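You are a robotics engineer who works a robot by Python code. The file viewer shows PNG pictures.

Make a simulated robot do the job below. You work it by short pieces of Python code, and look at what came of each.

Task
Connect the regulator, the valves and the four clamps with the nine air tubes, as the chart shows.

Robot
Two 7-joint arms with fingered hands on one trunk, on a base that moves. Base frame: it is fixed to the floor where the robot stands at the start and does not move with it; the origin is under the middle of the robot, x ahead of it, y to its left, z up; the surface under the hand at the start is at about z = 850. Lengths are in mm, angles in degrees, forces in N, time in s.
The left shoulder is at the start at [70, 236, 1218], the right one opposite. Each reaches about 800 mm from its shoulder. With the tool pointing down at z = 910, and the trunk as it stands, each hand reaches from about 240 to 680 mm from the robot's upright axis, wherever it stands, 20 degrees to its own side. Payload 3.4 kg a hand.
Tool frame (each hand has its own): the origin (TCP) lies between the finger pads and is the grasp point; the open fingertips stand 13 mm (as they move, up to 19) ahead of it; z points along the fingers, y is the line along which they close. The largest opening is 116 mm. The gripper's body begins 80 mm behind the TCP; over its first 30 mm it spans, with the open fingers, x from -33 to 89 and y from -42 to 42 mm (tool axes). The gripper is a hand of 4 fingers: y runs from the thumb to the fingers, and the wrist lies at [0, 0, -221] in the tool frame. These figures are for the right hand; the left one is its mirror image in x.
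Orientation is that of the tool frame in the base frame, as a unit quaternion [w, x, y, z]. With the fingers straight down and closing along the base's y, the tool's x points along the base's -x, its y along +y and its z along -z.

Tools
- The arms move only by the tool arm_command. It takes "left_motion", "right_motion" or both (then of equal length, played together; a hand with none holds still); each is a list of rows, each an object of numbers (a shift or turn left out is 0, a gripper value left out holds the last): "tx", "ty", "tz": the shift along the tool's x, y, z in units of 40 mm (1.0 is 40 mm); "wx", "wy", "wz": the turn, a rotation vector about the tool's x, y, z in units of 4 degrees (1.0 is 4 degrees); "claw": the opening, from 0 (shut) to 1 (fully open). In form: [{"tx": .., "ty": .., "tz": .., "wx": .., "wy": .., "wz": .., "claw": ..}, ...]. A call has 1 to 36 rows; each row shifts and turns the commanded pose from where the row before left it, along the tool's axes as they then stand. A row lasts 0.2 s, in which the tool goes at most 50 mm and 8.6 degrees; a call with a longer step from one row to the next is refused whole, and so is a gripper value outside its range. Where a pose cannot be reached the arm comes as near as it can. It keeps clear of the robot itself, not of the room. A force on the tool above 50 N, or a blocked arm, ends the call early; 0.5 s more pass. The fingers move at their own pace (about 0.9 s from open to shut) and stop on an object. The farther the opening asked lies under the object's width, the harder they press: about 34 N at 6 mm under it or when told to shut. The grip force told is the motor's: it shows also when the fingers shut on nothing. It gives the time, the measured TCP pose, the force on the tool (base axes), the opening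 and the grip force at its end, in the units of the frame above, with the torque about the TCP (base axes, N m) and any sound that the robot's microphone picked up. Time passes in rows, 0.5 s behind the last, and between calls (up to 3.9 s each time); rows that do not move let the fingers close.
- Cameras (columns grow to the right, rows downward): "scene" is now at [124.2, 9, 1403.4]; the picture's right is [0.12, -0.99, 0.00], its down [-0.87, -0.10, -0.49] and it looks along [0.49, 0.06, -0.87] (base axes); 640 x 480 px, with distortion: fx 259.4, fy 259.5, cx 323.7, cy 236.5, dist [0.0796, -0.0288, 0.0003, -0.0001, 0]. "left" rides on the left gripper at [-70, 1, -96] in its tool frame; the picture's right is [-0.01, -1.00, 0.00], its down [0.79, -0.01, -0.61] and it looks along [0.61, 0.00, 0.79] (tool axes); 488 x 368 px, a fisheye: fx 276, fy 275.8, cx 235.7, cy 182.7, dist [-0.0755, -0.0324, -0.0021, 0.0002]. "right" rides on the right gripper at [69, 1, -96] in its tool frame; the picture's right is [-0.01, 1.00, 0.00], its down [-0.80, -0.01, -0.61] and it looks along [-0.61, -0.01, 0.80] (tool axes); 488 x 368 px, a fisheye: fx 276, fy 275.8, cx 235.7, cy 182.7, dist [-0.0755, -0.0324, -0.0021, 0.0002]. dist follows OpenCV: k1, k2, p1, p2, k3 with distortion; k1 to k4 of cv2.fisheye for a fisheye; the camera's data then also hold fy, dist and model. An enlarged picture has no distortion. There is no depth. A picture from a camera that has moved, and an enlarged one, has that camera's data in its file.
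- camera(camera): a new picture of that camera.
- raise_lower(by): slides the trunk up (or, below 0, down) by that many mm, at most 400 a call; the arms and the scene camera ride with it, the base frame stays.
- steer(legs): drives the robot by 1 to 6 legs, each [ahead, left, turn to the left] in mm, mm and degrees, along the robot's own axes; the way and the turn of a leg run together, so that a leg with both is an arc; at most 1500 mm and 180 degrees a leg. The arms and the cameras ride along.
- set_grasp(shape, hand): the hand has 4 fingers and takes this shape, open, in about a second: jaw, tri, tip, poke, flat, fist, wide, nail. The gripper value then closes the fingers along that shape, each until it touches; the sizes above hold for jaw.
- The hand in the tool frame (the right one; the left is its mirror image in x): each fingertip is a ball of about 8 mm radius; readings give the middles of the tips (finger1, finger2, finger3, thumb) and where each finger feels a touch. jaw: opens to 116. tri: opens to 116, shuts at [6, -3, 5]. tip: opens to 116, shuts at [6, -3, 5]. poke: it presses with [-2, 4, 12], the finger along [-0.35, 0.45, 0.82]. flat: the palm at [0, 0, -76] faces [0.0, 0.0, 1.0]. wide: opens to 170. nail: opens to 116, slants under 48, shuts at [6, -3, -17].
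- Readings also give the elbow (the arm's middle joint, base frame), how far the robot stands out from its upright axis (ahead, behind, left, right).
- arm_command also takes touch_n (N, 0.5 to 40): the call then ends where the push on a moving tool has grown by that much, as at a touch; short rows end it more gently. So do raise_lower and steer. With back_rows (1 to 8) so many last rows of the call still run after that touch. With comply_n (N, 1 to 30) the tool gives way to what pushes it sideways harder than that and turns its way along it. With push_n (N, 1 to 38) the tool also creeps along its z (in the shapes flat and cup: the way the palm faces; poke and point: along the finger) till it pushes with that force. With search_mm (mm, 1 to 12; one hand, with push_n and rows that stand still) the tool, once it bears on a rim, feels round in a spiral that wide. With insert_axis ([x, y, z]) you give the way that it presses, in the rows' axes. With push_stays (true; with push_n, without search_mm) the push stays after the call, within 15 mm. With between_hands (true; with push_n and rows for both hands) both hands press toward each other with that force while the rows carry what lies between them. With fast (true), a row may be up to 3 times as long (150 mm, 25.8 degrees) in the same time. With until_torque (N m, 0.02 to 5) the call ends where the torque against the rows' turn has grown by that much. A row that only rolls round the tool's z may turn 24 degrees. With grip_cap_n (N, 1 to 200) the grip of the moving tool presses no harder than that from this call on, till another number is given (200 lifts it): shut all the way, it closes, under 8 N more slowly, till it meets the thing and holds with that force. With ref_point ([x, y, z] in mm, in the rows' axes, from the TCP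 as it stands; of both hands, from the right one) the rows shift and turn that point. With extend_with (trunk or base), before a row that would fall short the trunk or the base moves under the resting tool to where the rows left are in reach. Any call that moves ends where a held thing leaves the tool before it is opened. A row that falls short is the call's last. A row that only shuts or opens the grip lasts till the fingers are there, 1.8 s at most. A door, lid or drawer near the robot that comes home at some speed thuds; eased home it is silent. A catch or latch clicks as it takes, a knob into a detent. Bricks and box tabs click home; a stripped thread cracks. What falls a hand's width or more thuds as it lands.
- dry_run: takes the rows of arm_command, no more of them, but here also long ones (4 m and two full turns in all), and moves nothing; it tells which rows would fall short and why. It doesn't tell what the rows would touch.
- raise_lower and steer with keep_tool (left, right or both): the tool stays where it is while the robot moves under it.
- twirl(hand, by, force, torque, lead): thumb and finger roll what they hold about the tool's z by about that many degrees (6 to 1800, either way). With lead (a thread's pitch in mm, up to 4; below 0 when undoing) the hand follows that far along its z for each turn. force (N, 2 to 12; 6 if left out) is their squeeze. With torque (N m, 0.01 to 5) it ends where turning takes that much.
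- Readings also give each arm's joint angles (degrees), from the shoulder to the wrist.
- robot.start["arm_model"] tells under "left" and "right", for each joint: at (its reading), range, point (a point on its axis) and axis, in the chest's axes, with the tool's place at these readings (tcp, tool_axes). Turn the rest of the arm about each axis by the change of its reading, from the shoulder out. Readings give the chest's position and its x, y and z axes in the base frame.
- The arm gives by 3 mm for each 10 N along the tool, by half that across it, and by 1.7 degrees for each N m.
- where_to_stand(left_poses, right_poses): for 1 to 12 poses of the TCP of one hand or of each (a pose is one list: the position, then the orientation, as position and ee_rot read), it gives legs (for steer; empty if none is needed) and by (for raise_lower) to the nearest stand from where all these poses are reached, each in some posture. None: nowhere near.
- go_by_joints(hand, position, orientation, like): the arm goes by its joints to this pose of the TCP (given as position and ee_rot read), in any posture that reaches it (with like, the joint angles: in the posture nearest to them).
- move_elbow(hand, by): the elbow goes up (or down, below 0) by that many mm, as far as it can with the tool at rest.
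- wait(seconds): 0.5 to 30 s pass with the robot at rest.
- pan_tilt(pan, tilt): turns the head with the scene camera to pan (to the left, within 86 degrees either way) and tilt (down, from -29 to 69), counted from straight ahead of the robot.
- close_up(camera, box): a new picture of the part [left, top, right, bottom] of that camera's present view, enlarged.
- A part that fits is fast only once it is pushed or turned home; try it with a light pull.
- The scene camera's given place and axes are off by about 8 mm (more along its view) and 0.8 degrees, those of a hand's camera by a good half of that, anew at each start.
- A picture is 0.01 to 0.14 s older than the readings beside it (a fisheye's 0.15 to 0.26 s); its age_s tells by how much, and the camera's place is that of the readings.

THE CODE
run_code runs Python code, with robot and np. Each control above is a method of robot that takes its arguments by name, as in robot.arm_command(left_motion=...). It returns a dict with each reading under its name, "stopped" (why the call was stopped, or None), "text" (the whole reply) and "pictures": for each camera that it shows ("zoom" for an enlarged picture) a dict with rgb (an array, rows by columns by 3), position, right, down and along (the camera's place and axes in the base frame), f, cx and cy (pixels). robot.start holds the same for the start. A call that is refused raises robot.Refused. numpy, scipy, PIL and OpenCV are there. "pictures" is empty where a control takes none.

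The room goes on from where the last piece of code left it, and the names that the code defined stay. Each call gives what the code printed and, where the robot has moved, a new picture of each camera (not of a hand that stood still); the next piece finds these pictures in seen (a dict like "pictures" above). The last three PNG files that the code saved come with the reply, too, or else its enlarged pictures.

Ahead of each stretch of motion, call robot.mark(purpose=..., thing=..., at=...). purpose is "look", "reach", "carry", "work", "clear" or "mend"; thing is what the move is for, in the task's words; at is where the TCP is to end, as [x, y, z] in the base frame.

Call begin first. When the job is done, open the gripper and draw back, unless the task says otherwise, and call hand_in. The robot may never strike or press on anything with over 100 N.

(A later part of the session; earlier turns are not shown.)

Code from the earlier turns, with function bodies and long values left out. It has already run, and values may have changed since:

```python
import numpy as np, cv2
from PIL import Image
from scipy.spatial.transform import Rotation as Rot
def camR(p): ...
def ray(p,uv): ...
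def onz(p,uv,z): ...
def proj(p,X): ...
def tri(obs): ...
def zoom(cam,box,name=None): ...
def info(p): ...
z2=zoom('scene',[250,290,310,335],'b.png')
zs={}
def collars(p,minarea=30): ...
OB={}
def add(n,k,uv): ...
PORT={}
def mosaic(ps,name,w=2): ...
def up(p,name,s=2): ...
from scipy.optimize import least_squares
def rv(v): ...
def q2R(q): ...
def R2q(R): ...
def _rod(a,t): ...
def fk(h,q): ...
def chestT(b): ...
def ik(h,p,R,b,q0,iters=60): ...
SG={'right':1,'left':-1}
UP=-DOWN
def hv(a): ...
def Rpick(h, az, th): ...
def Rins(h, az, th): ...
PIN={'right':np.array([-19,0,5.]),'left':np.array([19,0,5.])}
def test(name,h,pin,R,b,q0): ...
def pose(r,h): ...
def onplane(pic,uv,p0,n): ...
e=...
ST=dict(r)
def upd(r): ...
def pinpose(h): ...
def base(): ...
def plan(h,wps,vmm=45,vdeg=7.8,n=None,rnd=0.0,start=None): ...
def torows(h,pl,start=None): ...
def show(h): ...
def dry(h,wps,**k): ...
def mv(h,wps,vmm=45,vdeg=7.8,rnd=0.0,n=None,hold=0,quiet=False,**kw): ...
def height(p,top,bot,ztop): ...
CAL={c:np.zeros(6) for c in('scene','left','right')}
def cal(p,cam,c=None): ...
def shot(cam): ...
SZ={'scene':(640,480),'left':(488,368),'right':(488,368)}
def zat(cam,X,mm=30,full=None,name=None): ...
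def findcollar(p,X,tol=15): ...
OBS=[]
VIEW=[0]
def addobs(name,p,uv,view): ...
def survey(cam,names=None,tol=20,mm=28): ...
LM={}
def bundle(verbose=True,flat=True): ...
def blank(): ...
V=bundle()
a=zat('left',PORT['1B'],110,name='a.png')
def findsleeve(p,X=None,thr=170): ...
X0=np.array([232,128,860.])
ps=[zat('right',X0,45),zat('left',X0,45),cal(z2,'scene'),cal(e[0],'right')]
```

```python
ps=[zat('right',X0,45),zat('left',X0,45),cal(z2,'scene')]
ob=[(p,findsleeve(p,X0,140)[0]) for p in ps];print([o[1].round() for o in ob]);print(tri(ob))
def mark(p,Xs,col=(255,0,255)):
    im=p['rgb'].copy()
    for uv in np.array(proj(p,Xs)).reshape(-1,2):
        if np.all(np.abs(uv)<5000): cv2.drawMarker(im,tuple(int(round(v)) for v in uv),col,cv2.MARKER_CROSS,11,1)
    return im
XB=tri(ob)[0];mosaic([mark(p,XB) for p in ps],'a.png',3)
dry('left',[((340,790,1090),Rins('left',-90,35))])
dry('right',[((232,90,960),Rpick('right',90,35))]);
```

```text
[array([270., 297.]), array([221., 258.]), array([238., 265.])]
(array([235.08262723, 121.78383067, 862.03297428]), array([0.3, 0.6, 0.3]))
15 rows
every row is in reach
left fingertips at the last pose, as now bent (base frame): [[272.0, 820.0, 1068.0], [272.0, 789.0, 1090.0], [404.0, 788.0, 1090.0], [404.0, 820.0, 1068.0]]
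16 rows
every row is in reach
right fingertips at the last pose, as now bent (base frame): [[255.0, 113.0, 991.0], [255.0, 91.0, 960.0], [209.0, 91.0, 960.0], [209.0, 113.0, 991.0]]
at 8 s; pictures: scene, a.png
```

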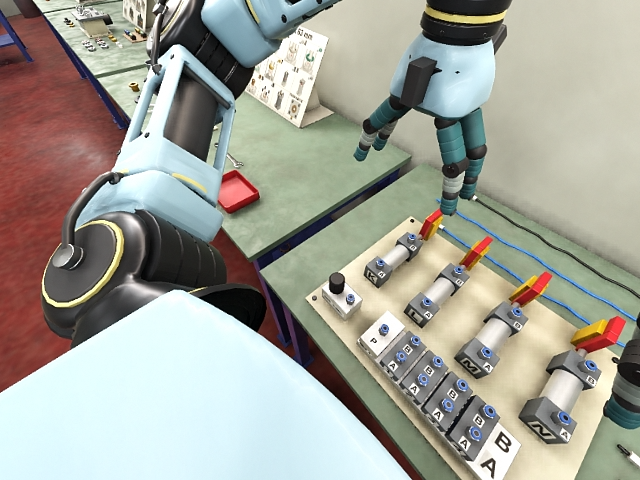

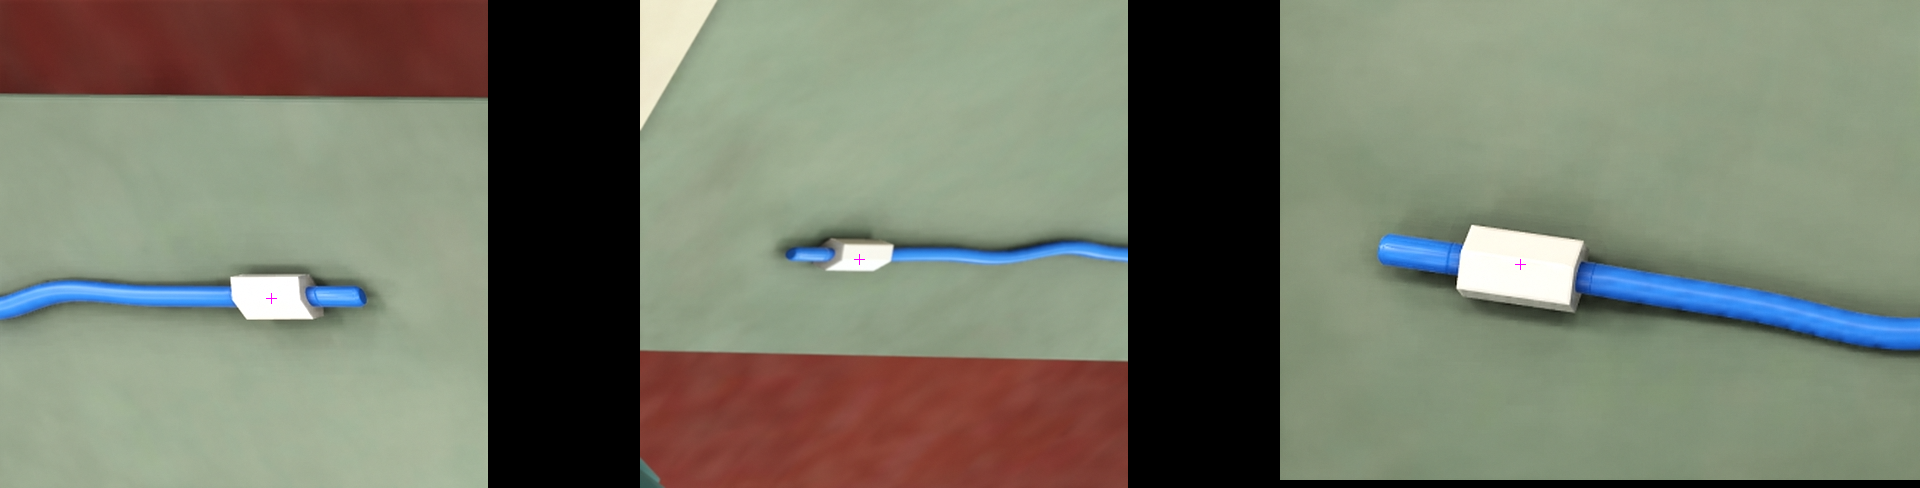

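```python
def mv2(wl,wr,vmm=45,vdeg=7.8,rnd=0.0,**kw):
    n=max(len(plan('left',wl,vmm,vdeg)),len(plan('right',wr,vmm,vdeg)))
    pl=plan('left',wl,vmm,vdeg,n,rnd);pr=plan('right',wr,vmm,vdeg,n,rnd);rl=torows('left',pl);rr=torows('right',pr)
    while rl:
        r=upd(robot.arm_command(left_motion=rl[:36],right_motion=rr[:36],**kw));rl=rl[36:];rr=rr[36:]
        if r.get('stopped'): break
    for h,pp in(('left',pl),('right',pr)):
        p,R=pose(ST,h);show(h);print('  err',(p-pp[-1][0]).round(1),np.degrees(Rot.from_matrix(R@pp[-1][1].T).as_rotvec()).round(2))
    return r
robot.mark(purpose='reach',thing='blue air tube',at=[235,128,915])
upd(robot.set_grasp(shape='jaw',hand='right'))
r=mv2([((340,790,1090),Rins('left',-90,35))],[((245,130,1020),Rpick('right',90,45),0.28),((235,118,905),Rpick('right',90,35),0.28)],rnd=1.0)
upd(robot.pan_tilt(pan=0,tilt=66));print(r['text'])
```

```text
left pinch [ 340.3  791.2 1089.6] z [-0.002 -0.572 -0.82 ] F [1.0, 0.1, 0.0] w 115.9 gf 0.1 q [101.4, 99.1, -91.2, 114.0, -54.1, 89.5, 18.0] elbow [44.6, 990.6, 1211.5]
  err [ 0.4  1.2 -0.4] [ 0.1  -0.12 -0.39]
right pinch [234.4 116.5 904. ] z [-0.001  0.816 -0.578] F [0.5, 0.6, 0.0] w 31.3 gf 0.0 q [72.6, 109.0, -108.2, 108.1, 143.7, -71.1, -29.4] elbow [-15.9, -25.6, 1227.8]
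  err [-0.5 -1.4 -1. ] [-0.28  0.22 -0.07]
time: 14.0
left_position: [340.4, 809.6, 1082.8]
left_ee_rot: [-0.212, -0.672, 0.677, -0.212]
left_ft_force: [1.0, 0.1, 0.0]
left_torque: [-0.02, 0.01, 0.01]
left_grip_width: 115.9
left_grip_force: 0.1
left_shape: jaw
left_fingertips: [[-19.0, 66.0, 4.9], [19.1, 65.9, 4.9], [18.3, -65.8, 5.0], [-18.9, -66.6, 4.6]]
left_joint angles: [101.4, 99.1, -91.2, 114.0, -54.1, 89.5, 18.0]
left_elbow: [44.6, 990.6, 1211.5]
right_position: [234.5, 123.4, 922.4]
right_ee_rot: [-0.326, 0.629, 0.627, 0.324]
right_ft_force: [0.5, 0.6, 0.0]
right_torque: [0.0, -0.03, 0.02]
right_grip_width: 31.3
right_grip_force: 0.0
right_shape: jaw
right_fingertips: [[19.8, 24.0, 4.4], [-19.3, 23.2, 4.6], [-18.4, -24.0, 5.3], [19.0, -25.0, 5.1]]
right_joint angles: [72.6, 109.0, -108.2, 108.1, 143.7, -71.1, -29.4]
right_elbow: [-15.9, -25.6, 1227.8]
left joints allow a turn about the tool's z of: [190.0, -150.0]
right joints allow a turn about the tool's z of: [210.0, -150.0]
trunk travel left (down, up): [-725.0, 215.0]
robot x, y, heading: [-16.4, 478.9, -0.8]
stands out: [429.0, 263.0, 569.0, 589.0]
chest position: [-15.6, 478.4, 1216.2]
chest axes: [[0.9999, -0.0109, -0.0009], [0.0109, 0.9999, 0.0001], [0.0009, -0.0001, 1.0]]
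head pan, tilt: [48.1, 51.9]
at 16 s; pictures: scene, right, left
```

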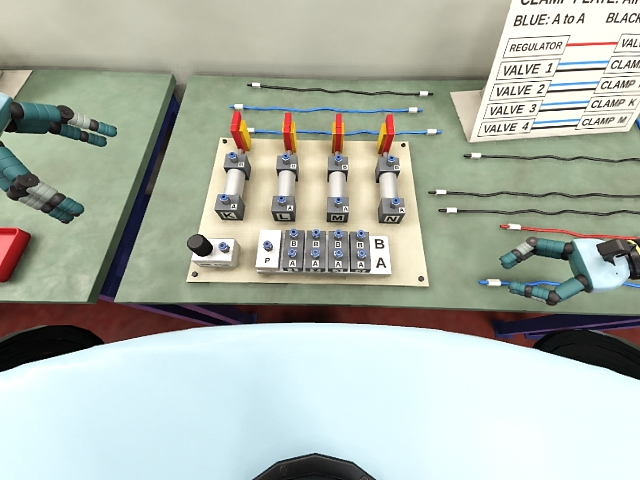

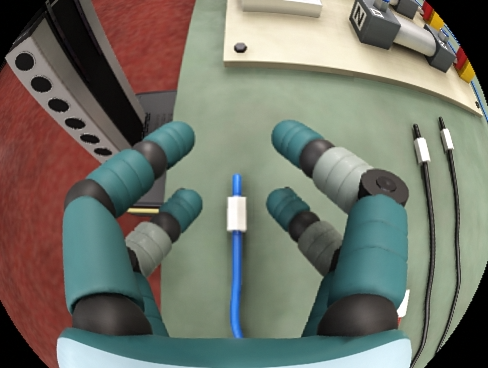

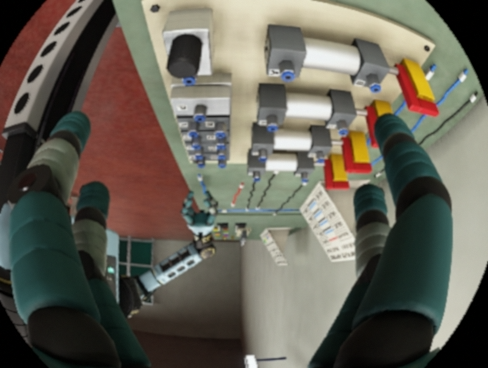

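```python
survey('scene',tol=8);survey('left',tol=15);survey('right',tol=15)
V=bundle();print(V.round(1))
pa=zat('right',XB,35);pb=zat('scene',XB,35)
mosaic([mark(pa,XB),mark(pb,XB)],'a.png')
pc=zat('right',(240,262,860),40,name='b.png')
```

```text
scene ['1A:0.4', '1B:0.4', '2A:0.4', '2B:0.4', '3A:0.4', '3B:0.4', '4A:0.3', '4B:0.4', 'KA:0.5', 'KB:0.5', 'LA:0.5', 'LB:0.5', 'MA:0.4', 'MB:0.5', 'NA:0.4', 'NB:0.4', 'P:0.4', 'R:0.4']
left ['1A:0.5', '1B:0.2', '2A:0.3', '2B:0.2', '3A:0.3', '3B:0.2', '4A:0.3', '4B:0.3', 'KA:0.5', 'KB:0.7', 'LA:0.2', 'LB:0.8', 'MA:0.2', 'MB:0.8', 'P:0.5', 'R:0.8']
right ['NB:3.4']
rms 0.05 max 0.13 LB 2
scene [ 2.1 -0.7 -3.2  2.1  3.8 -8.2]
left [ 1.6  2.7 12.  -4.6  1.2 -1. ]
right [-2.7  0.3 -4.5  2.7  7.   3.2]
views [0.2 0.1 0.2 0.4 1.2 0.5]
{'1A': [276.3, 532.9, 927.7], '1B': [318.3, 531.9, 927.7], '2A': [275.3, 488.0, 927.7], '2B': [317.2, 487.0, 927.7], '3A': [274.2, 443.0, 927.7], '3B': [316.1, 442.0, 927.7], '4A': [273.1, 398.0, 927.7], '4B': [315.1, 397.0, 927.7], 'KA': [397.8, 680.0, 930.6], 'KB': [509.6, 677.3, 930.6], 'LA': [395.0, 560.1, 930.6], 'LB': [506.7, 557.5, 930.6], 'MA': [392.1, 440.2, 930.6], 'MB': [503.9, 437.5, 930.6], 'NA': [389.2, 320.3, 930.6], 'NB': [501.1, 317.5, 930.6], 'P': [292.5, 582.5, 927.7], 'R': [289.5, 667.6, 927.7]}
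[[-0.   0.   0.  -0.1 -0.2 -0.3]
 [-0.   0.  -0.1 -0.1  0.   0.4]
 [ 0.2 -0.   0.1 -0.1  1.2 -0.5]
 [ 0.1 -0.   0.1  0.1  0.2 -0. ]
 [-0.  -0.   0.2 -0.1 -0.2  0. ]
 [-0.1  0.1  0.1 -0.3 -0.2  0.2]
 [-0.  -0.1 -0.   0.2 -0.  -0.2]
 [-0.1  0.1 -0.2  0.1 -0.8  0.5]
 [ 0.1 -0.1 -0.2  0.4  0.5 -0.1]]
at 16 s; pictures: a.png, b.png
```

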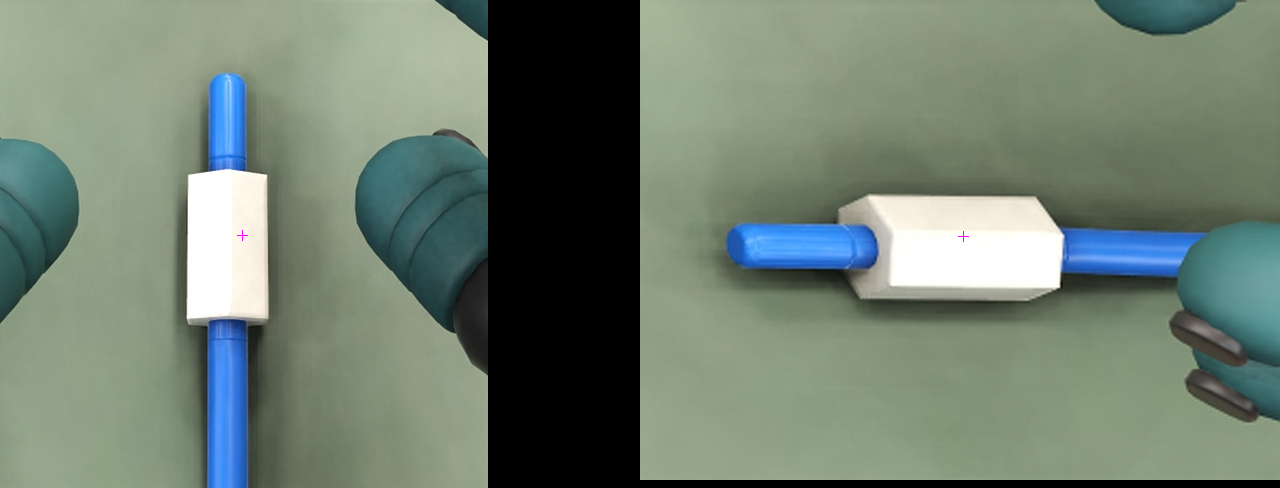

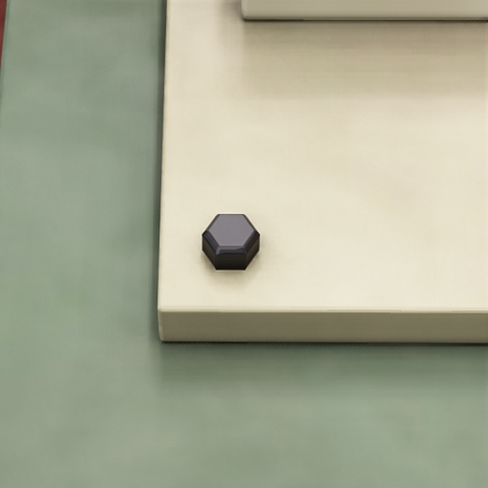

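```python
for n,ua,ub in [('ridgeF',(232,169),(250,230.5)),('ridgeR',(232,316),(421,233.5))]:
    X,res=tri([(pa,ua),(pb,ub)]);print(n,X.round(2),res);LM[n]=X
    addobs(n,pa,ua,9);addobs(n,pb,ub,7)
V=bundle()
def recal(p): return cal({**p,**p['raw']},p['cam'])
pa,pb=recal(pa),recal(pb)
zc=LM['ridgeF'][2]-7.5
print(onz(pa,[(228,73),(188,250),(268,250),(209,130),(246,130),(228,156),(228,338)],zc).round(1))
print(onz(pb,[(87,245)],zc).round(1))
```

```text
ridgeF [234.55 131.98 863.47] [0.9 0.9]
ridgeR [234.13 109.7  863.55] [0.9 0.9]
rms 0.07 max 0.25 KA 9
scene [ 1.9 -0.1 -1.9  1.7  4.2 -7.6]
left [ 1.7  1.9 13.3 -5.   1.  -0.5]
right [-1.3 -0.2 -3.8  3.   3.6  2.7]
views [0.2 0.1 0.4 0.5 1.  0.7]
{'1A': [276.2, 532.8, 926.8], '1B': [318.1, 531.7, 926.7], '2A': [275.1, 487.9, 926.7], '2B': [317.0, 486.8, 926.7], '3A': [274.0, 443.0, 926.7], '3B': [315.9, 441.9, 926.7], '4A': [272.9, 398.0, 926.7], '4B': [314.9, 397.0, 926.7], 'KA': [397.6, 679.5, 929.6], 'KB': [509.2, 676.8, 929.6], 'LA': [394.7, 559.8, 929.6], 'LB': [506.3, 557.1, 929.6], 'MA': [391.8, 440.0, 929.6], 'MB': [503.5, 437.3, 929.6], 'NA': [388.9, 320.2, 929.6], 'NB': [500.6, 317.4, 929.6], 'P': [292.4, 582.3, 926.8], 'R': [289.5, 667.2, 926.7], 'ridgeF': [234.4, 132.4, 863.2], 'ridgeR': [234.0, 110.1, 863.2]}
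[[234.1 150.4 855.7]
 [227.5 121.4 855.7]
 [239.9 121.2 855.7]
 [230.9 140.8 855.7]
 [236.9 140.7 855.7]
 [233.9 136.5 855.7]
 [233.5 107.8 855.7]]
[234.8 150.3 855.7]
at 16 s; pictures: none, as the robot has not moved
```

```python
from scipy.spatial import ConvexHull
from scipy.ndimage import map_coordinates
TIP=29.0
_a=np.linspace(0,2*np.pi,24,endpoint=False)
def ring(r,s,a=_a): return np.c_[r*np.cos(a),r*np.sin(a),np.full(len(a),s)]
MT=np.vstack([ring(3,11),ring(3,TIP-1.8),ring(2.6,TIP-0.7),ring(1.7,TIP)])
_h=np.arange(6)*np.pi/3
MS=np.vstack([ring(7.05,11.1,_h),ring(7.05,-11.1,_h)])
MR=np.vstack([ring(3,-11),ring(3,-17)])
def frame(d,up=None):
    d=np.array(d,float)/np.linalg.norm(d);up=UP if up is None else np.array(up,float)
    if abs(up@d)>0.95: up=np.array([1.,0,0])
    x=up-d*(up@d);x/=np.linalg.norm(x);return np.array([x,np.cross(d,x),d]).T
def contour(p,C,F,step=4):
    hulls=[];out=[]
    for M in(MT,MS,MR):
        uv=proj(p,C+M@F.T);v=ConvexHull(uv).vertices;hulls.append((M[v],uv[v]))
    for k,(M,uv) in enumerate(hulls):
        for i in range(len(uv)):
            a,b=uv[i],uv[(i+1)%len(uv)];L=np.linalg.norm(b-a);n=np.array([b[1]-a[1],a[0]-b[0]])/max(L,1e-6)
            A,B=M[i],M[(i+1)%len(uv)]
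            if k!=1 and A[2]==B[2] and abs(A[2])<18: continue
            m=max(int(round(L/step)),1 if L>step*0.3 else 0)
            for t in (np.arange(m)+.5)/max(m,1):
                q=a+(b-a)*t
                if any(cv2.pointPolygonTest(hulls[j][1].astype(np.float32),(float(q[0]),float(q[1])),True)>-2 for j in range(3) if j!=k): continue
                out.append((*(A+(B-A)*t),*q,*n,k))
    return np.array(out)
def teal(im):
    im=im.astype(int);return (im[...,1]-im[...,0]>18)&(np.abs(im[...,2]-im[...,1])<0.45*(im[...,1]-im[...,0])+4)&(im[...,0]<0.72*im[...,1])
def fitplug(ps,C,F,prior=None,rng=(2.5,1.5,1.0,0.7,0.5,0.4),name='a.png',verbose=True,w=None):
    C=np.array(C,float);F=np.array(F,float);ps=[p for p in ps if p is not None]
    ims=[cv2.GaussianBlur(p['rgb'].astype(np.float32),(0,0),1.0) for p in ps]
    tm=[cv2.dilate(cv2.morphologyEx(teal(p['rgb']).astype(np.uint8),cv2.MORPH_OPEN,np.ones((5,5),np.uint8)),np.ones((9,9),np.uint8)) for p in ps]
    C0,F0=C.copy(),F.copy()
    for rg in rng:
        data=[]
        for p,im,t in zip(ps,ims,tm):
            k=contour(p,C,F);H,W=im.shape[:2]
            pxmm=p['f']/((C-p['position'])@p['along']);r=max(rg*pxmm,2.5);o=np.arange(-r-1,r+1.01,0.5)
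            k=k[(k[:,3]>r+2)&(k[:,3]<W-r-3)&(k[:,4]>r+2)&(k[:,4]<H-r-3)]
            k=k[t[k[:,4].astype(int),k[:,3].astype(int)]==0]
            if len(k)==0: data.append(None);continue
            U=k[:,3:4]+k[:,5:6]*o;Vv=k[:,4:5]+k[:,6:7]*o
            S=np.stack([map_coordinates(np.sqrt(im[...,c]+8),[Vv,U],order=1) for c in range(3)],-1)
            G=np.linalg.norm(S[:,4:]-S[:,:-4],axis=-1);oo=o[2:-2];G2=G*np.exp(-0.5*(oo/(1.2*r))**2)
            j=G2.argmax(1);g=G[np.arange(len(j)),j];ok=(g>0.7)&(j>0)&(j<len(oo)-1)
            data.append((k[ok],(k[:,3:5]+k[:,5:7]*oo[j][:,None])[ok],pxmm,np.clip(g[ok]/2.5,0.3,1)))
        def f(x):
            C1=C+x[:3];F1=F@rv(x[3:]/20);r=[]
            for p,dt in zip(ps,data):
                if dt is None or len(dt[0])<3: continue
                k,tg,pxmm,wt=dt;r.append(((proj(p,C1+k[:,:3]@F1.T)-tg)*k[:,5:7]).sum(1)/pxmm/0.15*wt)
            r.append((C1-C0)/6);r.append(Rot.from_matrix(F0.T@F1).as_rotvec()/0.4)
            if prior is not None: r.append(np.repeat(prior(C1,F1),20)/np.sqrt(2))
            return np.concatenate(r)
        s=least_squares(f,np.zeros(6),loss='soft_l1' if rg>1 else 'cauchy',f_scale=1.0);C=C+s.x[:3];F=F@rv(s.x[3:]/20)
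    outs=[]
    for p in ps:
        im=p['rgb'].copy()
        for q in contour(p,C,F,6): cv2.circle(im,(int(round(q[3])),int(round(q[4]))),1,(255,0,255),-1)
        outs.append(im)
    if name: mosaic([crop(o,p,C+F[:,2]*8) for o,p in zip(outs,ps)],name,w or len(outs))
    if verbose: print('plug',C.round(2),'d',F[:,2].round(3),'az',np.degrees(np.arctan2(F[1,2],F[0,2])).round(1),'pts',[0 if d is None else len(d[0]) for d in data],'inl',(np.abs(s.fun)<1.5).mean().round(2))
    return C,F
def crop(im,p,X,S=400):
    uv=proj(p,X);H,W=im.shape[:2];x=int(np.clip(uv[0]-S/2,0,max(W-S,0)));y=int(np.clip(uv[1]-S/2,0,max(H-S,0)));return im[y:y+S,x:x+S]
C,F=fitplug([pa,pb],(235,122,857),frame(hv(90)))
print(ST['right_fingertips'])
```

```text
plug [233.69 122.61 858.04] d [0.006 0.999 0.045] az 89.6 pts [127, 192] inl 0.98
[[19.8, 24.0, 4.4], [-19.3, 23.2, 4.6], [-18.4, -24.0, 5.3], [19.0, -25.0, 5.1]]
at 16 s; pictures: a.png
```

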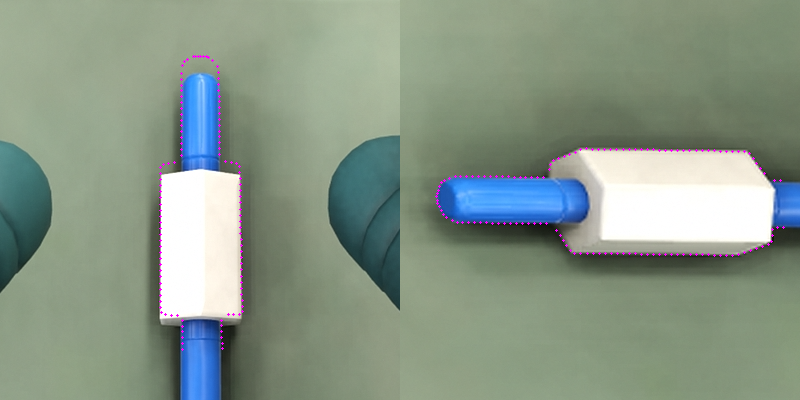

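```python
C,F=fitplug([pa,pb],(234.2,121.25,856.2),frame(hv(89)),rng=(1.5,1.0,0.7,0.5,0.4))
C,F=fitplug([pa],(234.2,121.25,856.2),frame(hv(89)),prior=lambda C,F:np.array([(C[2]-856.2)/0.1,F[2,2]/0.005]),name='b.png')
```

```text
plug [233.69 122.6  858.03] d [0.006 0.999 0.044] az 89.6 pts [127, 192] inl 0.98
plug [233.57 121.34 856.2 ] d [ 0.013  1.    -0.   ] az 89.3 pts [163] inl 0.96
at 16 s; pictures: a.png, b.png
```

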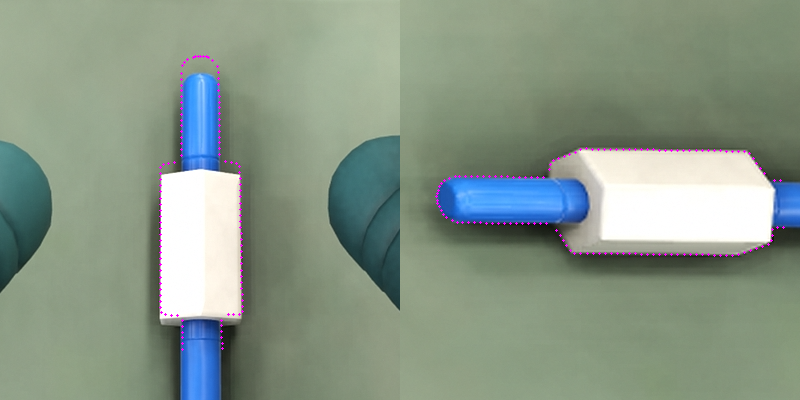

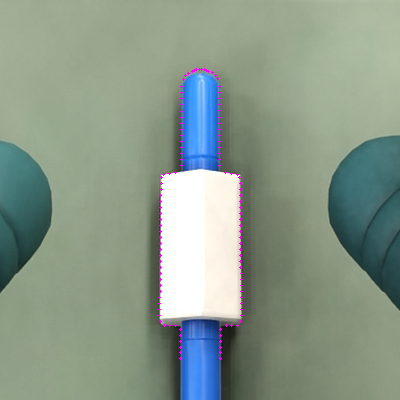

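```python
import inspect
src_fit='''
def fitplug(ps,C,F,prior=None,rng=(2.5,1.5,1.0,0.7,0.5,0.4),name='a.png',verbose=True,w=None,nuis=0.35):
    C=np.array(C,float);F=np.array(F,float);ps=[p for p in ps if p is not None]
    ims=[cv2.GaussianBlur(p['rgb'].astype(np.float32),(0,0),1.0) for p in ps]
    tm=[cv2.dilate(cv2.morphologyEx(teal(p['rgb']).astype(np.uint8),cv2.MORPH_OPEN,np.ones((5,5),np.uint8)),np.ones((9,9),np.uint8)) for p in ps]
    C0,F0=C.copy(),F.copy();N=np.zeros((len(ps),2))
    def sh(p,n): return p['right']*n[0]+p['down']*n[1]
    for rg in rng:
        data=[]
        for p,im,t,n in zip(ps,ims,tm,N):
            k=contour(p,C+sh(p,n),F);H,W=im.shape[:2]
            pxmm=p['f']/((C-p['position'])@p['along']);r=max(rg*pxmm,2.5);o=np.arange(-r-1,r+1.01,0.5)
            k=k[(k[:,3]>r+2)&(k[:,3]<W-r-3)&(k[:,4]>r+2)&(k[:,4]<H-r-3)]
            k=k[t[k[:,4].astype(int),k[:,3].astype(int)]==0]
            if len(k)==0: data.append(None);continue
            U=k[:,3:4]+k[:,5:6]*o;Vv=k[:,4:5]+k[:,6:7]*o
            S=np.stack([map_coordinates(np.sqrt(im[...,c]+8),[Vv,U],order=1) for c in range(3)],-1)
            G=np.linalg.norm(S[:,4:]-S[:,:-4],axis=-1);oo=o[2:-2];G2=G*np.exp(-0.5*(oo/(1.2*r))**2)
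            j=G2.argmax(1);g=G[np.arange(len(j)),j];ok=(g>0.6)&(j>0)&(j<len(oo)-1)
            data.append((k[ok],(k[:,3:5]+k[:,5:7]*oo[j][:,None])[ok],pxmm,np.clip(g[ok]/2.5,0.3,1)))
        def f(x):
            C1=C+x[:3];F1=F@rv(x[3:6]/20);r=[];NN=x[6:].reshape(-1,2)
            for p,dt,n in zip(ps,data,NN):
                if dt is None or len(dt[0])<3: continue
                k,tg,pxmm,wt=dt;r.append(((proj(p,C1+sh(p,n)+k[:,:3]@F1.T)-tg)*k[:,5:7]).sum(1)/pxmm/0.15*wt)
            r.append((C1-C0)/6);r.append(Rot.from_matrix(F0.T@F1).as_rotvec()/0.4);r.append(np.repeat(x[6:]/nuis,9)/3)
            if prior is not None: r.append(np.repeat(prior(C1,F1),25)/5)
            return np.concatenate(r)
        s=least_squares(f,np.r_[np.zeros(6),N.ravel()],loss='soft_l1' if rg>1 else 'cauchy',f_scale=1.0);C=C+s.x[:3];F=F@rv(s.x[3:6]/20);N=s.x[6:].reshape(-1,2)
    outs=[]
    for p,n in zip(ps,N):
        im=p['rgb'].copy()
        for q in contour(p,C+sh(p,n),F,7): cv2.circle(im,(int(round(q[3])),int(round(q[4]))),1,(255,255,0),-1)
        outs.append(im)
    if name: mosaic([crop(o,p,C+F[:,2]*8) for o,p in zip(outs,ps)],name,w or len(outs))
    if verbose: print('plug',C.round(2),'d',F[:,2].round(3),'az',np.degrees(np.arctan2(F[1,2],F[0,2])).round(1),'pts',[0 if d is None else len(d[0]) for d in data],'inl',(np.abs(s.fun)<1.5).mean().round(2),'nuis',N.round(1).tolist())
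    return C,F
'''
exec(src_fit)
TIP=28.6;MT=np.vstack([ring(3,11),ring(3,TIP-1.8),ring(2.6,TIP-0.7),ring(1.7,TIP)])
C,F=fitplug([pa,pb],(234.2,121.25,856.2),frame(hv(89)),name='b.png')
G=np.array([233.6,121.3-1.5,857.2]);Rg=Rpick('right',89.3,35)
robot.mark(purpose='reach',thing='blue air tube',at=(G-Rg@PIN['right']).round(1).tolist())
mv('right',[(G+[0,0,8],Rg,0.22)],vmm=25)
r=mv('right',[(G-[0,0,4],Rg)],n=12,touch_n=2.5);print(r['text'])
```

```text
plug [234.04 121.23 855.54] d [0.012 1.    0.015] az 89.3 pts [169, 193] inl 1.0 nuis [[-0.5, -0.2], [0.1, -0.3]]
right pinch [235.2 121.4 865.4] z [ 0.01   0.823 -0.568] F [0.0, 0.7, -0.4] w 25.3 gf 0.0 q [71.3, 103.4, -114.0, 103.5, 147.3, -66.4, -36.1] elbow [8.3, -29.5, 1215.2]
  err [1.5 1.5 0.3] [ 0.38 -0.14  0.08]
STOPPED: stopped in row 10 (right hand): the force on the tool changed by as much as was asked; the commanded pose now lies on the row's line, as far along as the tool got
right pinch [233.  120.3 858. ] z [ 0.013  0.818 -0.574] F [0.0, -0.2, 1.7] w 25.5 gf 0.0 q [70.8, 102.7, -114.8, 102.8, 147.5, -65.5, -37.2] elbow [12.4, -29.3, 1214.3]
  err [-0.6  0.5  4.8] [-0.06 -0.13 -0.1 ]
time: 19.9
left_position: [340.5, 809.5, 1082.4]
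left_ee_rot: [-0.212, -0.672, 0.677, -0.212]
left_ft_force: [0.2, -0.1, -0.5]
left_torque: [0.02, -0.02, -0.01]
left_grip_width: 115.9
left_grip_force: 0.1
left_shape: jaw
left_fingertips: [[-19.0, 66.0, 4.9], [19.1, 65.9, 4.9], [18.3, -65.8, 5.0], [-18.9, -66.6, 4.6]]
left_joint angles: [101.3, 99.1, -91.3, 114.0, -54.1, 89.4, 18.0]
left_elbow: [44.6, 990.6, 1211.5]
right_position: [233.1, 127.1, 876.4]
right_ee_rot: [-0.323, 0.631, 0.623, 0.329]
right_ft_force: [0.0, -0.2, 1.7]
right_torque: [-0.01, -0.02, -0.02]
right_grip_width: 25.5
right_grip_force: 0.0
right_shape: jaw
right_fingertips: [[18.9, 20.0, 5.2], [-19.6, 21.4, 4.9], [-19.4, -19.4, 5.0], [19.3, -20.3, 5.6]]
right_touch: [-, [-23.3, 22.9, 14.6], [-22.6, -22.6, 14.1], -]
right_joint angles: [70.8, 102.7, -114.8, 102.8, 147.5, -65.5, -37.2]
right_elbow: [12.4, -29.3, 1214.3]
right joints allow a turn about the tool's z of: [210.0, -140.0]
trunk travel left (down, up): [-722.0, 218.0]
robot x, y, heading: [-16.4, 478.9, -0.8]
stands out: [429.0, 263.0, 569.0, 588.0]
chest position: [-15.6, 478.5, 1216.2]
chest axes: [[0.9999, -0.0109, -0.001], [0.0109, 0.9999, -0.0001], [0.001, 0.0, 1.0]]
head pan, tilt: [0.0, 66.0]
stopped in row 10 (right hand): the force on the tool changed by as much as was asked; the commanded pose now lies on the row's line, as far along as the tool got
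at 20 s; pictures: scene, right, b.png
```

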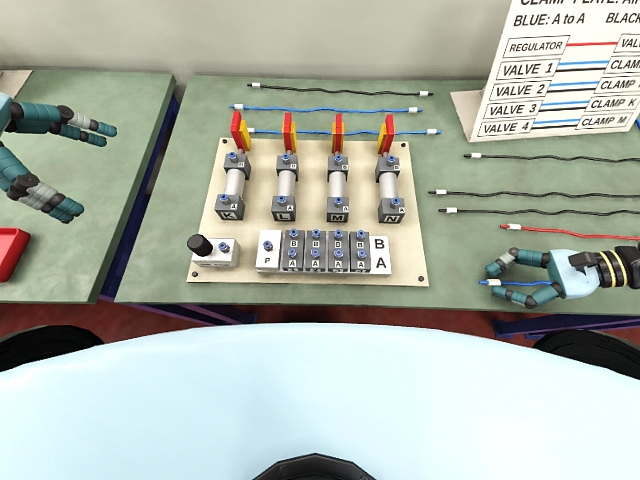

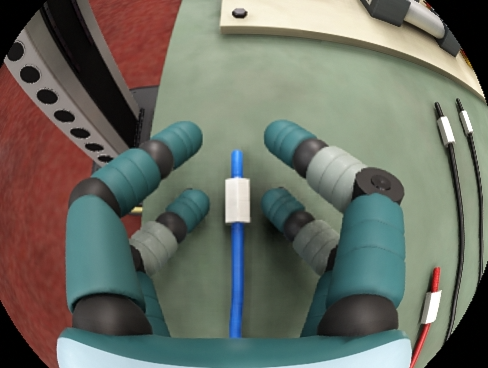

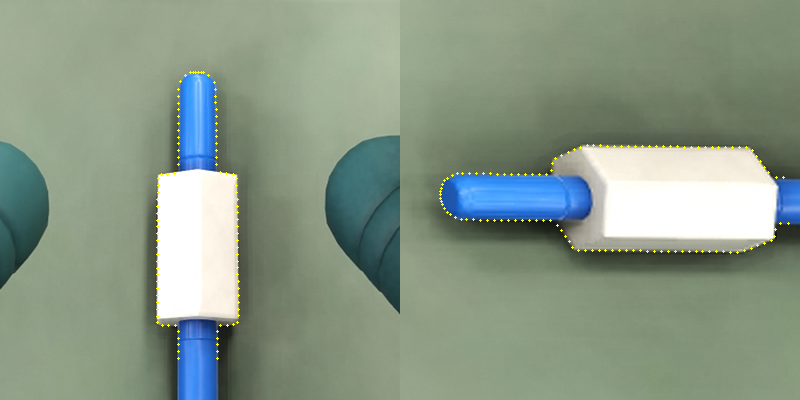

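```python
def grip(h,c,**kw):
    r=upd(robot.arm_command(**{h+'_motion':[{'claw':c}]},**kw));show(h);print(' tips',r[h+'_fingertips'],'touch',r.get(h+'_touch'));return r
r=grip('right',0.05)
p,R=pinpose('right')
pa=zat('right',p,35);pb=zat('scene',p,35);mosaic([pa,pb],'a.png')
```

```text
right pinch [233.  120.7 858.1] z [ 0.013  0.818 -0.574] F [1.4, 1.4, 2.7] w 8.7 gf 15.6 q [70.8, 102.7, -114.8, 102.8, 147.4, -65.5, -37.2] elbow [12.4, -29.3, 1214.3]
 tips [[19.6, 5.2, 1.8], [-18.9, 12.4, 5.0], [-19.3, -9.4, 3.0], [18.5, -4.9, 2.1]] touch [None, [-20.4, 7.2, 5.2], [-21.0, -5.5, 4.8], None]
at 21 s; pictures: scene, right, a.png
```

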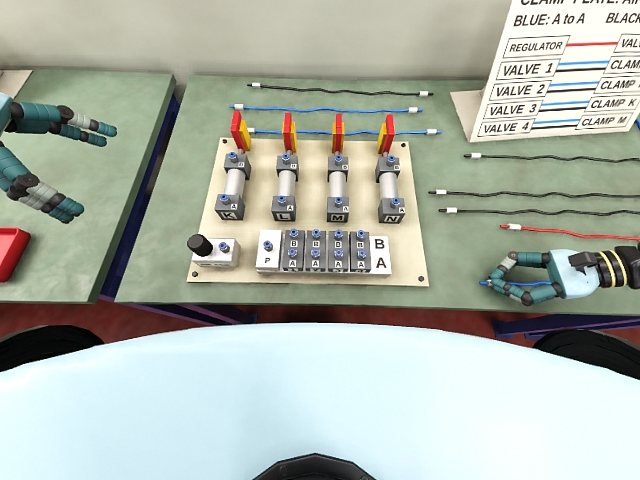

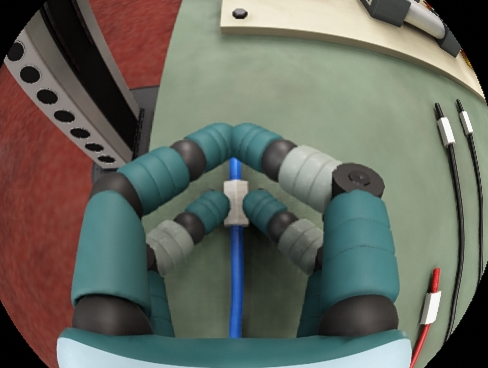

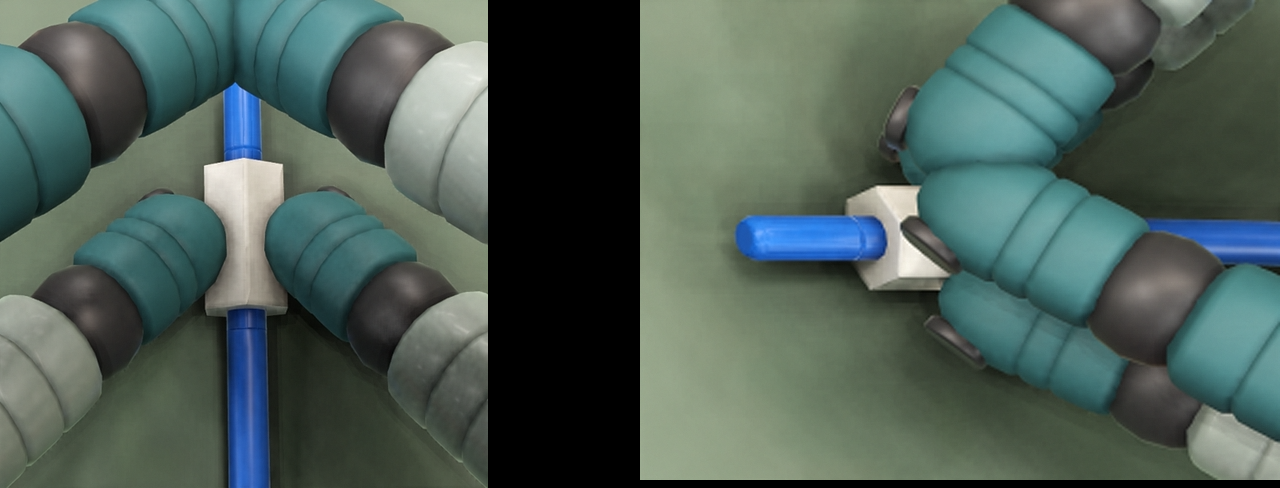

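```python
p,R=pinpose('right');C0,F0=C.copy(),F.copy()
INH={}
def setinh(h,C,F):
    p,R=pose(ST,h);INH[h]=(R.T@(C-p),R.T@F)
    d=INH[h][1][:,2];print('in hand',(INH[h][0]-PIN[h]).round(2),'theta',np.degrees(np.arctan2(d[0]*SG[h],d[2])).round(1),'side',np.degrees(np.arcsin(d[1])).round(1))
def getinh(h):
    p,R=pose(ST,h);return p+R@INH[h][0],R@INH[h][1]
def measure(h,cams=('right','left','scene'),name='a.png',upd_=True,rng=(2.5,1.5,1.0,0.7,0.5,0.4),mm=32):
    C,F=getinh(h);ps=[zat(c,C+F[:,2]*8,mm) for c in cams];ps=[q for q in ps if q is not None]
    C1,F1=fitplug(ps,C,F,name=name,rng=rng)
    print('tip moved',((C1+F1[:,2]*TIP)-(C+F[:,2]*TIP)).round(2))
    if upd_: setinh(h,C1,F1)
    return C1,F1
setinh('right',C,F)
robot.mark(purpose='carry',thing='blue air tube',at=[276,515,960])
mv('right',[(p+[0,5,30],R),(p+[15,70,120],R)],vmm=30,rnd=0.5);print(ST['right_fingertips'],ST.get('right_touch'))
measure('right',('right','scene','left'));
```

```text
in hand [-1.76  0.98  1.92] theta 35.9 side -0.1
right pinch [247.3 188.9 979.2] z [ 0.013  0.816 -0.577] F [0.3, 0.8, 0.1] w 6.0 gf 0.0 q [72.3, 114.5, -95.2, 126.8, 142.4, -67.2, -11.0] elbow [-36.0, -16.8, 1240.8]
  err [-0.7 -1.7  1.1] [-0.22  0.    0.  ]
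[[19.2, 11.2, 4.5], [-19.2, 11.1, 5.3], [-19.4, -10.3, 3.7], [18.9, -10.6, 5.3]] [None, [-20.4, 7.2, 5.2], [-21.0, -5.5, 4.8], None]
plug [247.61 191.3  983.56] d [-0.015  0.951 -0.309] az 90.9 pts [7, 22, 6] inl 0.93 nuis [[0.0, -0.1], [0.1, -0.1], [-0.1, -0.2]]
tip moved [-1.48  0.45 -2.28]
in hand [ 4.94  0.24 -0.57] theta 17.3 side -1.7
at 23 s; pictures: scene, right, a.png
```

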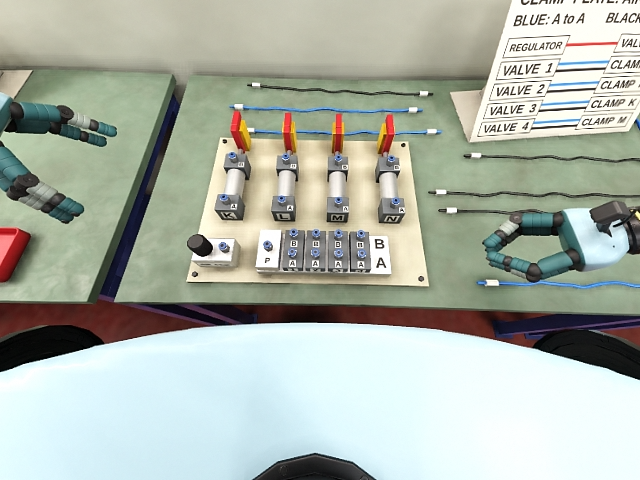

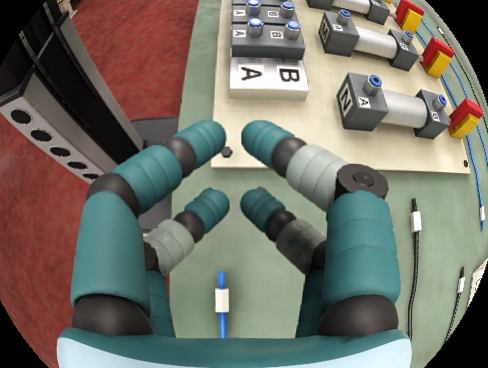

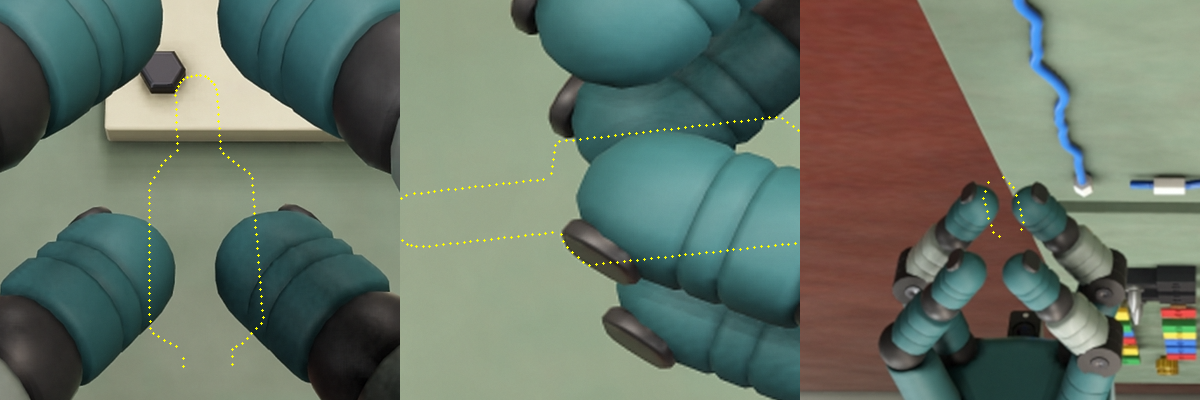

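```python
ZT=849.0;ZS=856.0
ontable=lambda C,F:np.array([(C[2]-ZS)/0.5,F[2,2]/0.03])
survey('right',tol=6)
pa=zat('right',C0,35);pb=zat('scene',C0,35)
C,F=fitplug([pa,pb],C0,F0,prior=ontable,rng=(4,3,2,1.2,0.7,0.5));print((C-C0).round(2),np.degrees(Rot.from_matrix(F0.T@F).as_rotvec()).round(1))
V=bundle()
```

```text
right ['3A:4.2', '3B:4.0', '4A:3.2', '4B:3.1', 'MA:4.1', 'MB:4.2', 'NA:2.0', 'NB:2.5']
plug [232.99 125.4  855.49] d [0.001 1.    0.017] az 89.9 pts [161, 193] inl 1.0 nuis [[-0.3, -0.2], [0.3, -0.3]]
[-1.05  4.17 -0.05] [ 0.6  0.1 -0.2]
rms 0.08 max 0.25 R 9
scene [ 1.7 -0.4 -2.1  1.6  4.2 -7.7]
left [ 1.5  2.2 13.1 -4.9  1.1 -0.6]
right [-1.4 -1.1 -3.4  0.1  5.3  2.9]
views [0.3 0.2 0.8 1.6 1.1 0.7]
{'1A': [276.1, 532.9, 927.2], '1B': [318.0, 531.9, 927.2], '2A': [275.0, 488.0, 927.2], '2B': [316.9, 487.0, 927.2], '3A': [273.9, 443.1, 927.2], '3B': [315.8, 442.1, 927.2], '4A': [272.8, 398.2, 927.2], '4B': [314.8, 397.2, 927.2], 'KA': [397.5, 679.6, 930.0], 'KB': [509.1, 676.9, 930.0], 'LA': [394.6, 559.9, 930.0], 'LB': [506.2, 557.2, 930.0], 'MA': [391.7, 440.2, 930.1], 'MB': [503.4, 437.5, 930.1], 'NA': [388.8, 320.4, 930.0], 'NB': [500.5, 317.6, 930.0], 'P': [292.3, 582.4, 927.2], 'R': [289.4, 667.3, 927.2], 'ridgeF': [234.4, 132.8, 863.9], 'ridgeR': [234.0, 110.6, 864.0]}
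at 23 s; pictures: a.png
```

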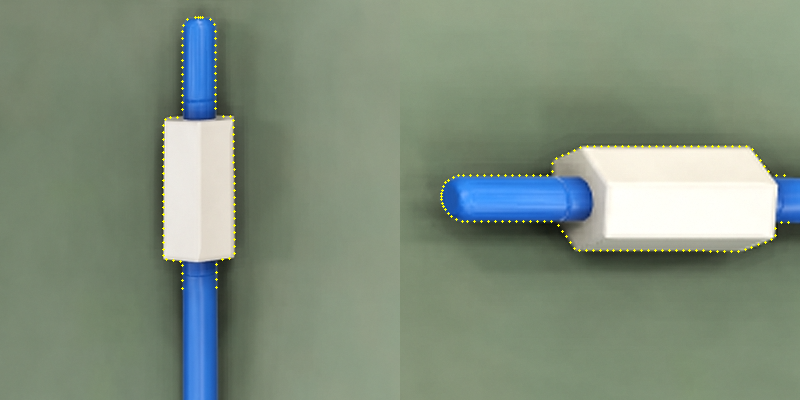

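```python
CMD={}
for h in('left','right'): CMD[h]=pose(ST,h)
CMD['right']=(CMD['right'][0]+[0.3,1.1,-0.5],CMD['right'][1]);CMD['left']=(CMD['left'][0]-[0.4,1.2,-0.4],CMD['left'][1])
def _start(h,rel):
    p,R=pose(ST,h) if rel else CMD[h];return p,R
def _after(h,st,pl,r):
    pc,Rc=CMD[h];pe,Re=pl[-1][0],pl[-1][1]
    D=Rc@st[1].T
    pn,Rn=pc+D@(pe-st[0]),D@Re
    if r.get('stopped'):
        pm,Rm=pose(ST,h);u=pe-st[0];u=u/max(np.linalg.norm(u),1e-6);e=pn-pm;e=e-u*(e@u)
        if np.linalg.norm(e)<2.5 and Rot.from_matrix(Rn.T@Rm).magnitude()<0.02: pn=pm+e
        else: pn,Rn=pm,Rm
    CMD[h]=(pn,Rn)
def mv(h,wps,vmm=45,vdeg=7.8,rnd=0.0,n=None,hold=0,quiet=False,rel=False,**kw):
    st=_start(h,rel);pl=plan(h,wps,vmm,vdeg,n,rnd,start=(st[0]+st[1]@PIN[h],st[1]));rows=torows(h,pl,st)+[{} for _ in range(hold)]
    while rows:
        r=upd(robot.arm_command(**{h+'_motion':rows[:36]},**kw));rows=rows[36:]
        if r.get('stopped'): break
    _after(h,st,pl,r);p,R=pose(ST,h)
    if not quiet: show(h);print('  err',(p-pl[-1][0]).round(1),np.degrees(Rot.from_matrix(R@pl[-1][1].T).as_rotvec()).round(2))
    return r
def tips(h,r):
    p,R=pose(r,h);T=np.array(r[h+'_fingertips']);print(' tips',T.tolist(),'z',(p+T@R.T)[:,2].round(1),'touch',r.get(h+'_touch'))
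G=np.array([233.0,125.4-1.0,857.0]);Rg=Rpick('right',89.9,26)
robot.mark(purpose='mend',thing='blue air tube',at=(G-Rg@PIN['right']).round(1).tolist())
mv('right',[(G+[0,0,45],Rg,0.22),(G+[0,0,5],Rg,0.22)],vmm=35,rnd=0.5)
r=mv('right',[(G-[0,0,4],Rg)],n=9,touch_n=4,rel=True);tips('right',r)
pa=zat('right',G,35);pb=zat('scene',G,35);mosaic([mark(pa,G),mark(pb,G)],'a.png')
```

```text
right pinch [233.3 125.2 862.4] z [-0.     0.9   -0.436] F [0.2, -1.0, 0.2] w 25.7 gf 0.1 q [67.9, 97.1, -116.8, 95.0, 158.9, -72.5, -46.4] elbow [35.8, -32.1, 1204.1]
  err [0.3 0.8 0.4] [0.12 0.11 0.07]
STOPPED: stopped in row 7 (right hand): the force on the tool changed by as much as was asked; the commanded pose now lies on the row's line, as far along as the tool got
right pinch [233.9 125.3 857.4] z [ 0.003  0.9   -0.436] F [0.6, -0.1, 2.1] w 25.7 gf 0.0 q [67.5, 96.4, -117.1, 94.3, 159.3, -72.3, -47.1] elbow [37.0, -31.0, 1205.3]
  err [0.9 0.9 4.4] [ 0.17  0.02 -0.08]
 tips [[19.2, 20.8, 3.3], [-19.1, 20.7, 3.5], [-19.0, -20.4, 4.2], [19.7, -20.7, 4.8]] z [892.5 858.  857.8 892.3] touch [None, [-23.3, 21.5, 14.2], [-23.0, -21.8, 14.7], None]
at 27 s; pictures: scene, right, a.png
```

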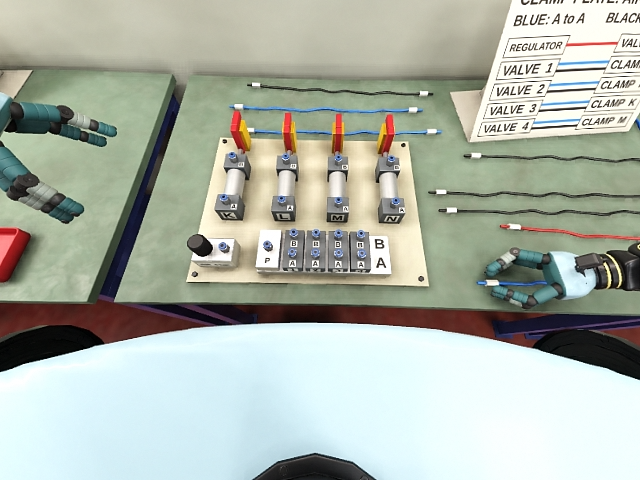

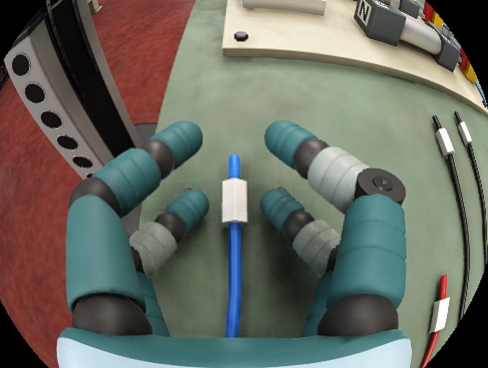

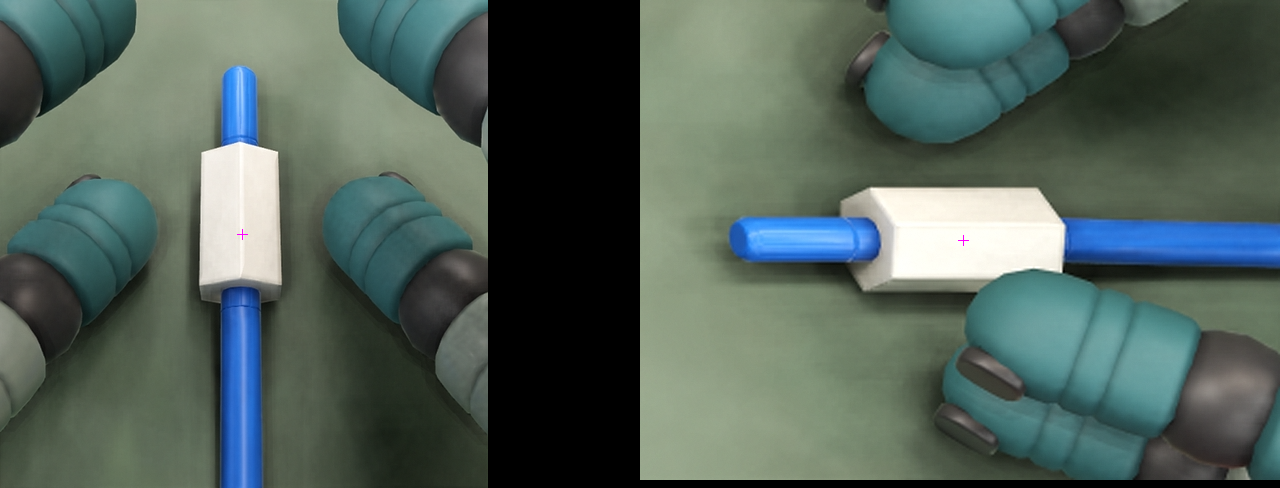

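```python
r=grip('right',0.0,grip_cap_n=6);tips('right',r)
pa=zat('right',G,30);pb=zat('scene',G,30)
C,F=fitplug([pa,pb],C,F,prior=ontable);setinh('right',C,F)
```

```text
right pinch [234.1 125.3 857.7] z [-0.001  0.899 -0.438] F [-0.1, 0.1, 3.2] w 0.0 gf 6.4 q [67.5, 96.5, -117.1, 94.3, 159.3, -72.3, -47.2] elbow [37.0, -31.0, 1205.3]
 tips [[19.0, 7.4, 5.1], [-19.2, 12.7, 4.8], [-19.2, -11.4, 4.2], [18.9, -3.7, 4.8]] touch [None, [-20.9, 8.9, 7.3], [-21.5, -7.8, 5.2], None]
 tips [[19.0, 7.4, 5.1], [-19.2, 12.7, 4.8], [-19.2, -11.4, 4.2], [18.9, -3.7, 4.8]] z [891.9 857.6 857.9 891.9] touch [None, [-20.9, 8.9, 7.3], [-21.5, -7.8, 5.2], None]
plug [233.32 126.29 855.7 ] d [ 0.015  1.    -0.   ] az 89.2 pts [165, 106] inl 1.0 nuis [[-0.4, -0.3], [0.9, -0.6]]
in hand [-1.38 -0.8   1.8 ] theta 25.9 side 0.9
at 29 s; pictures: scene, right, a.png
```

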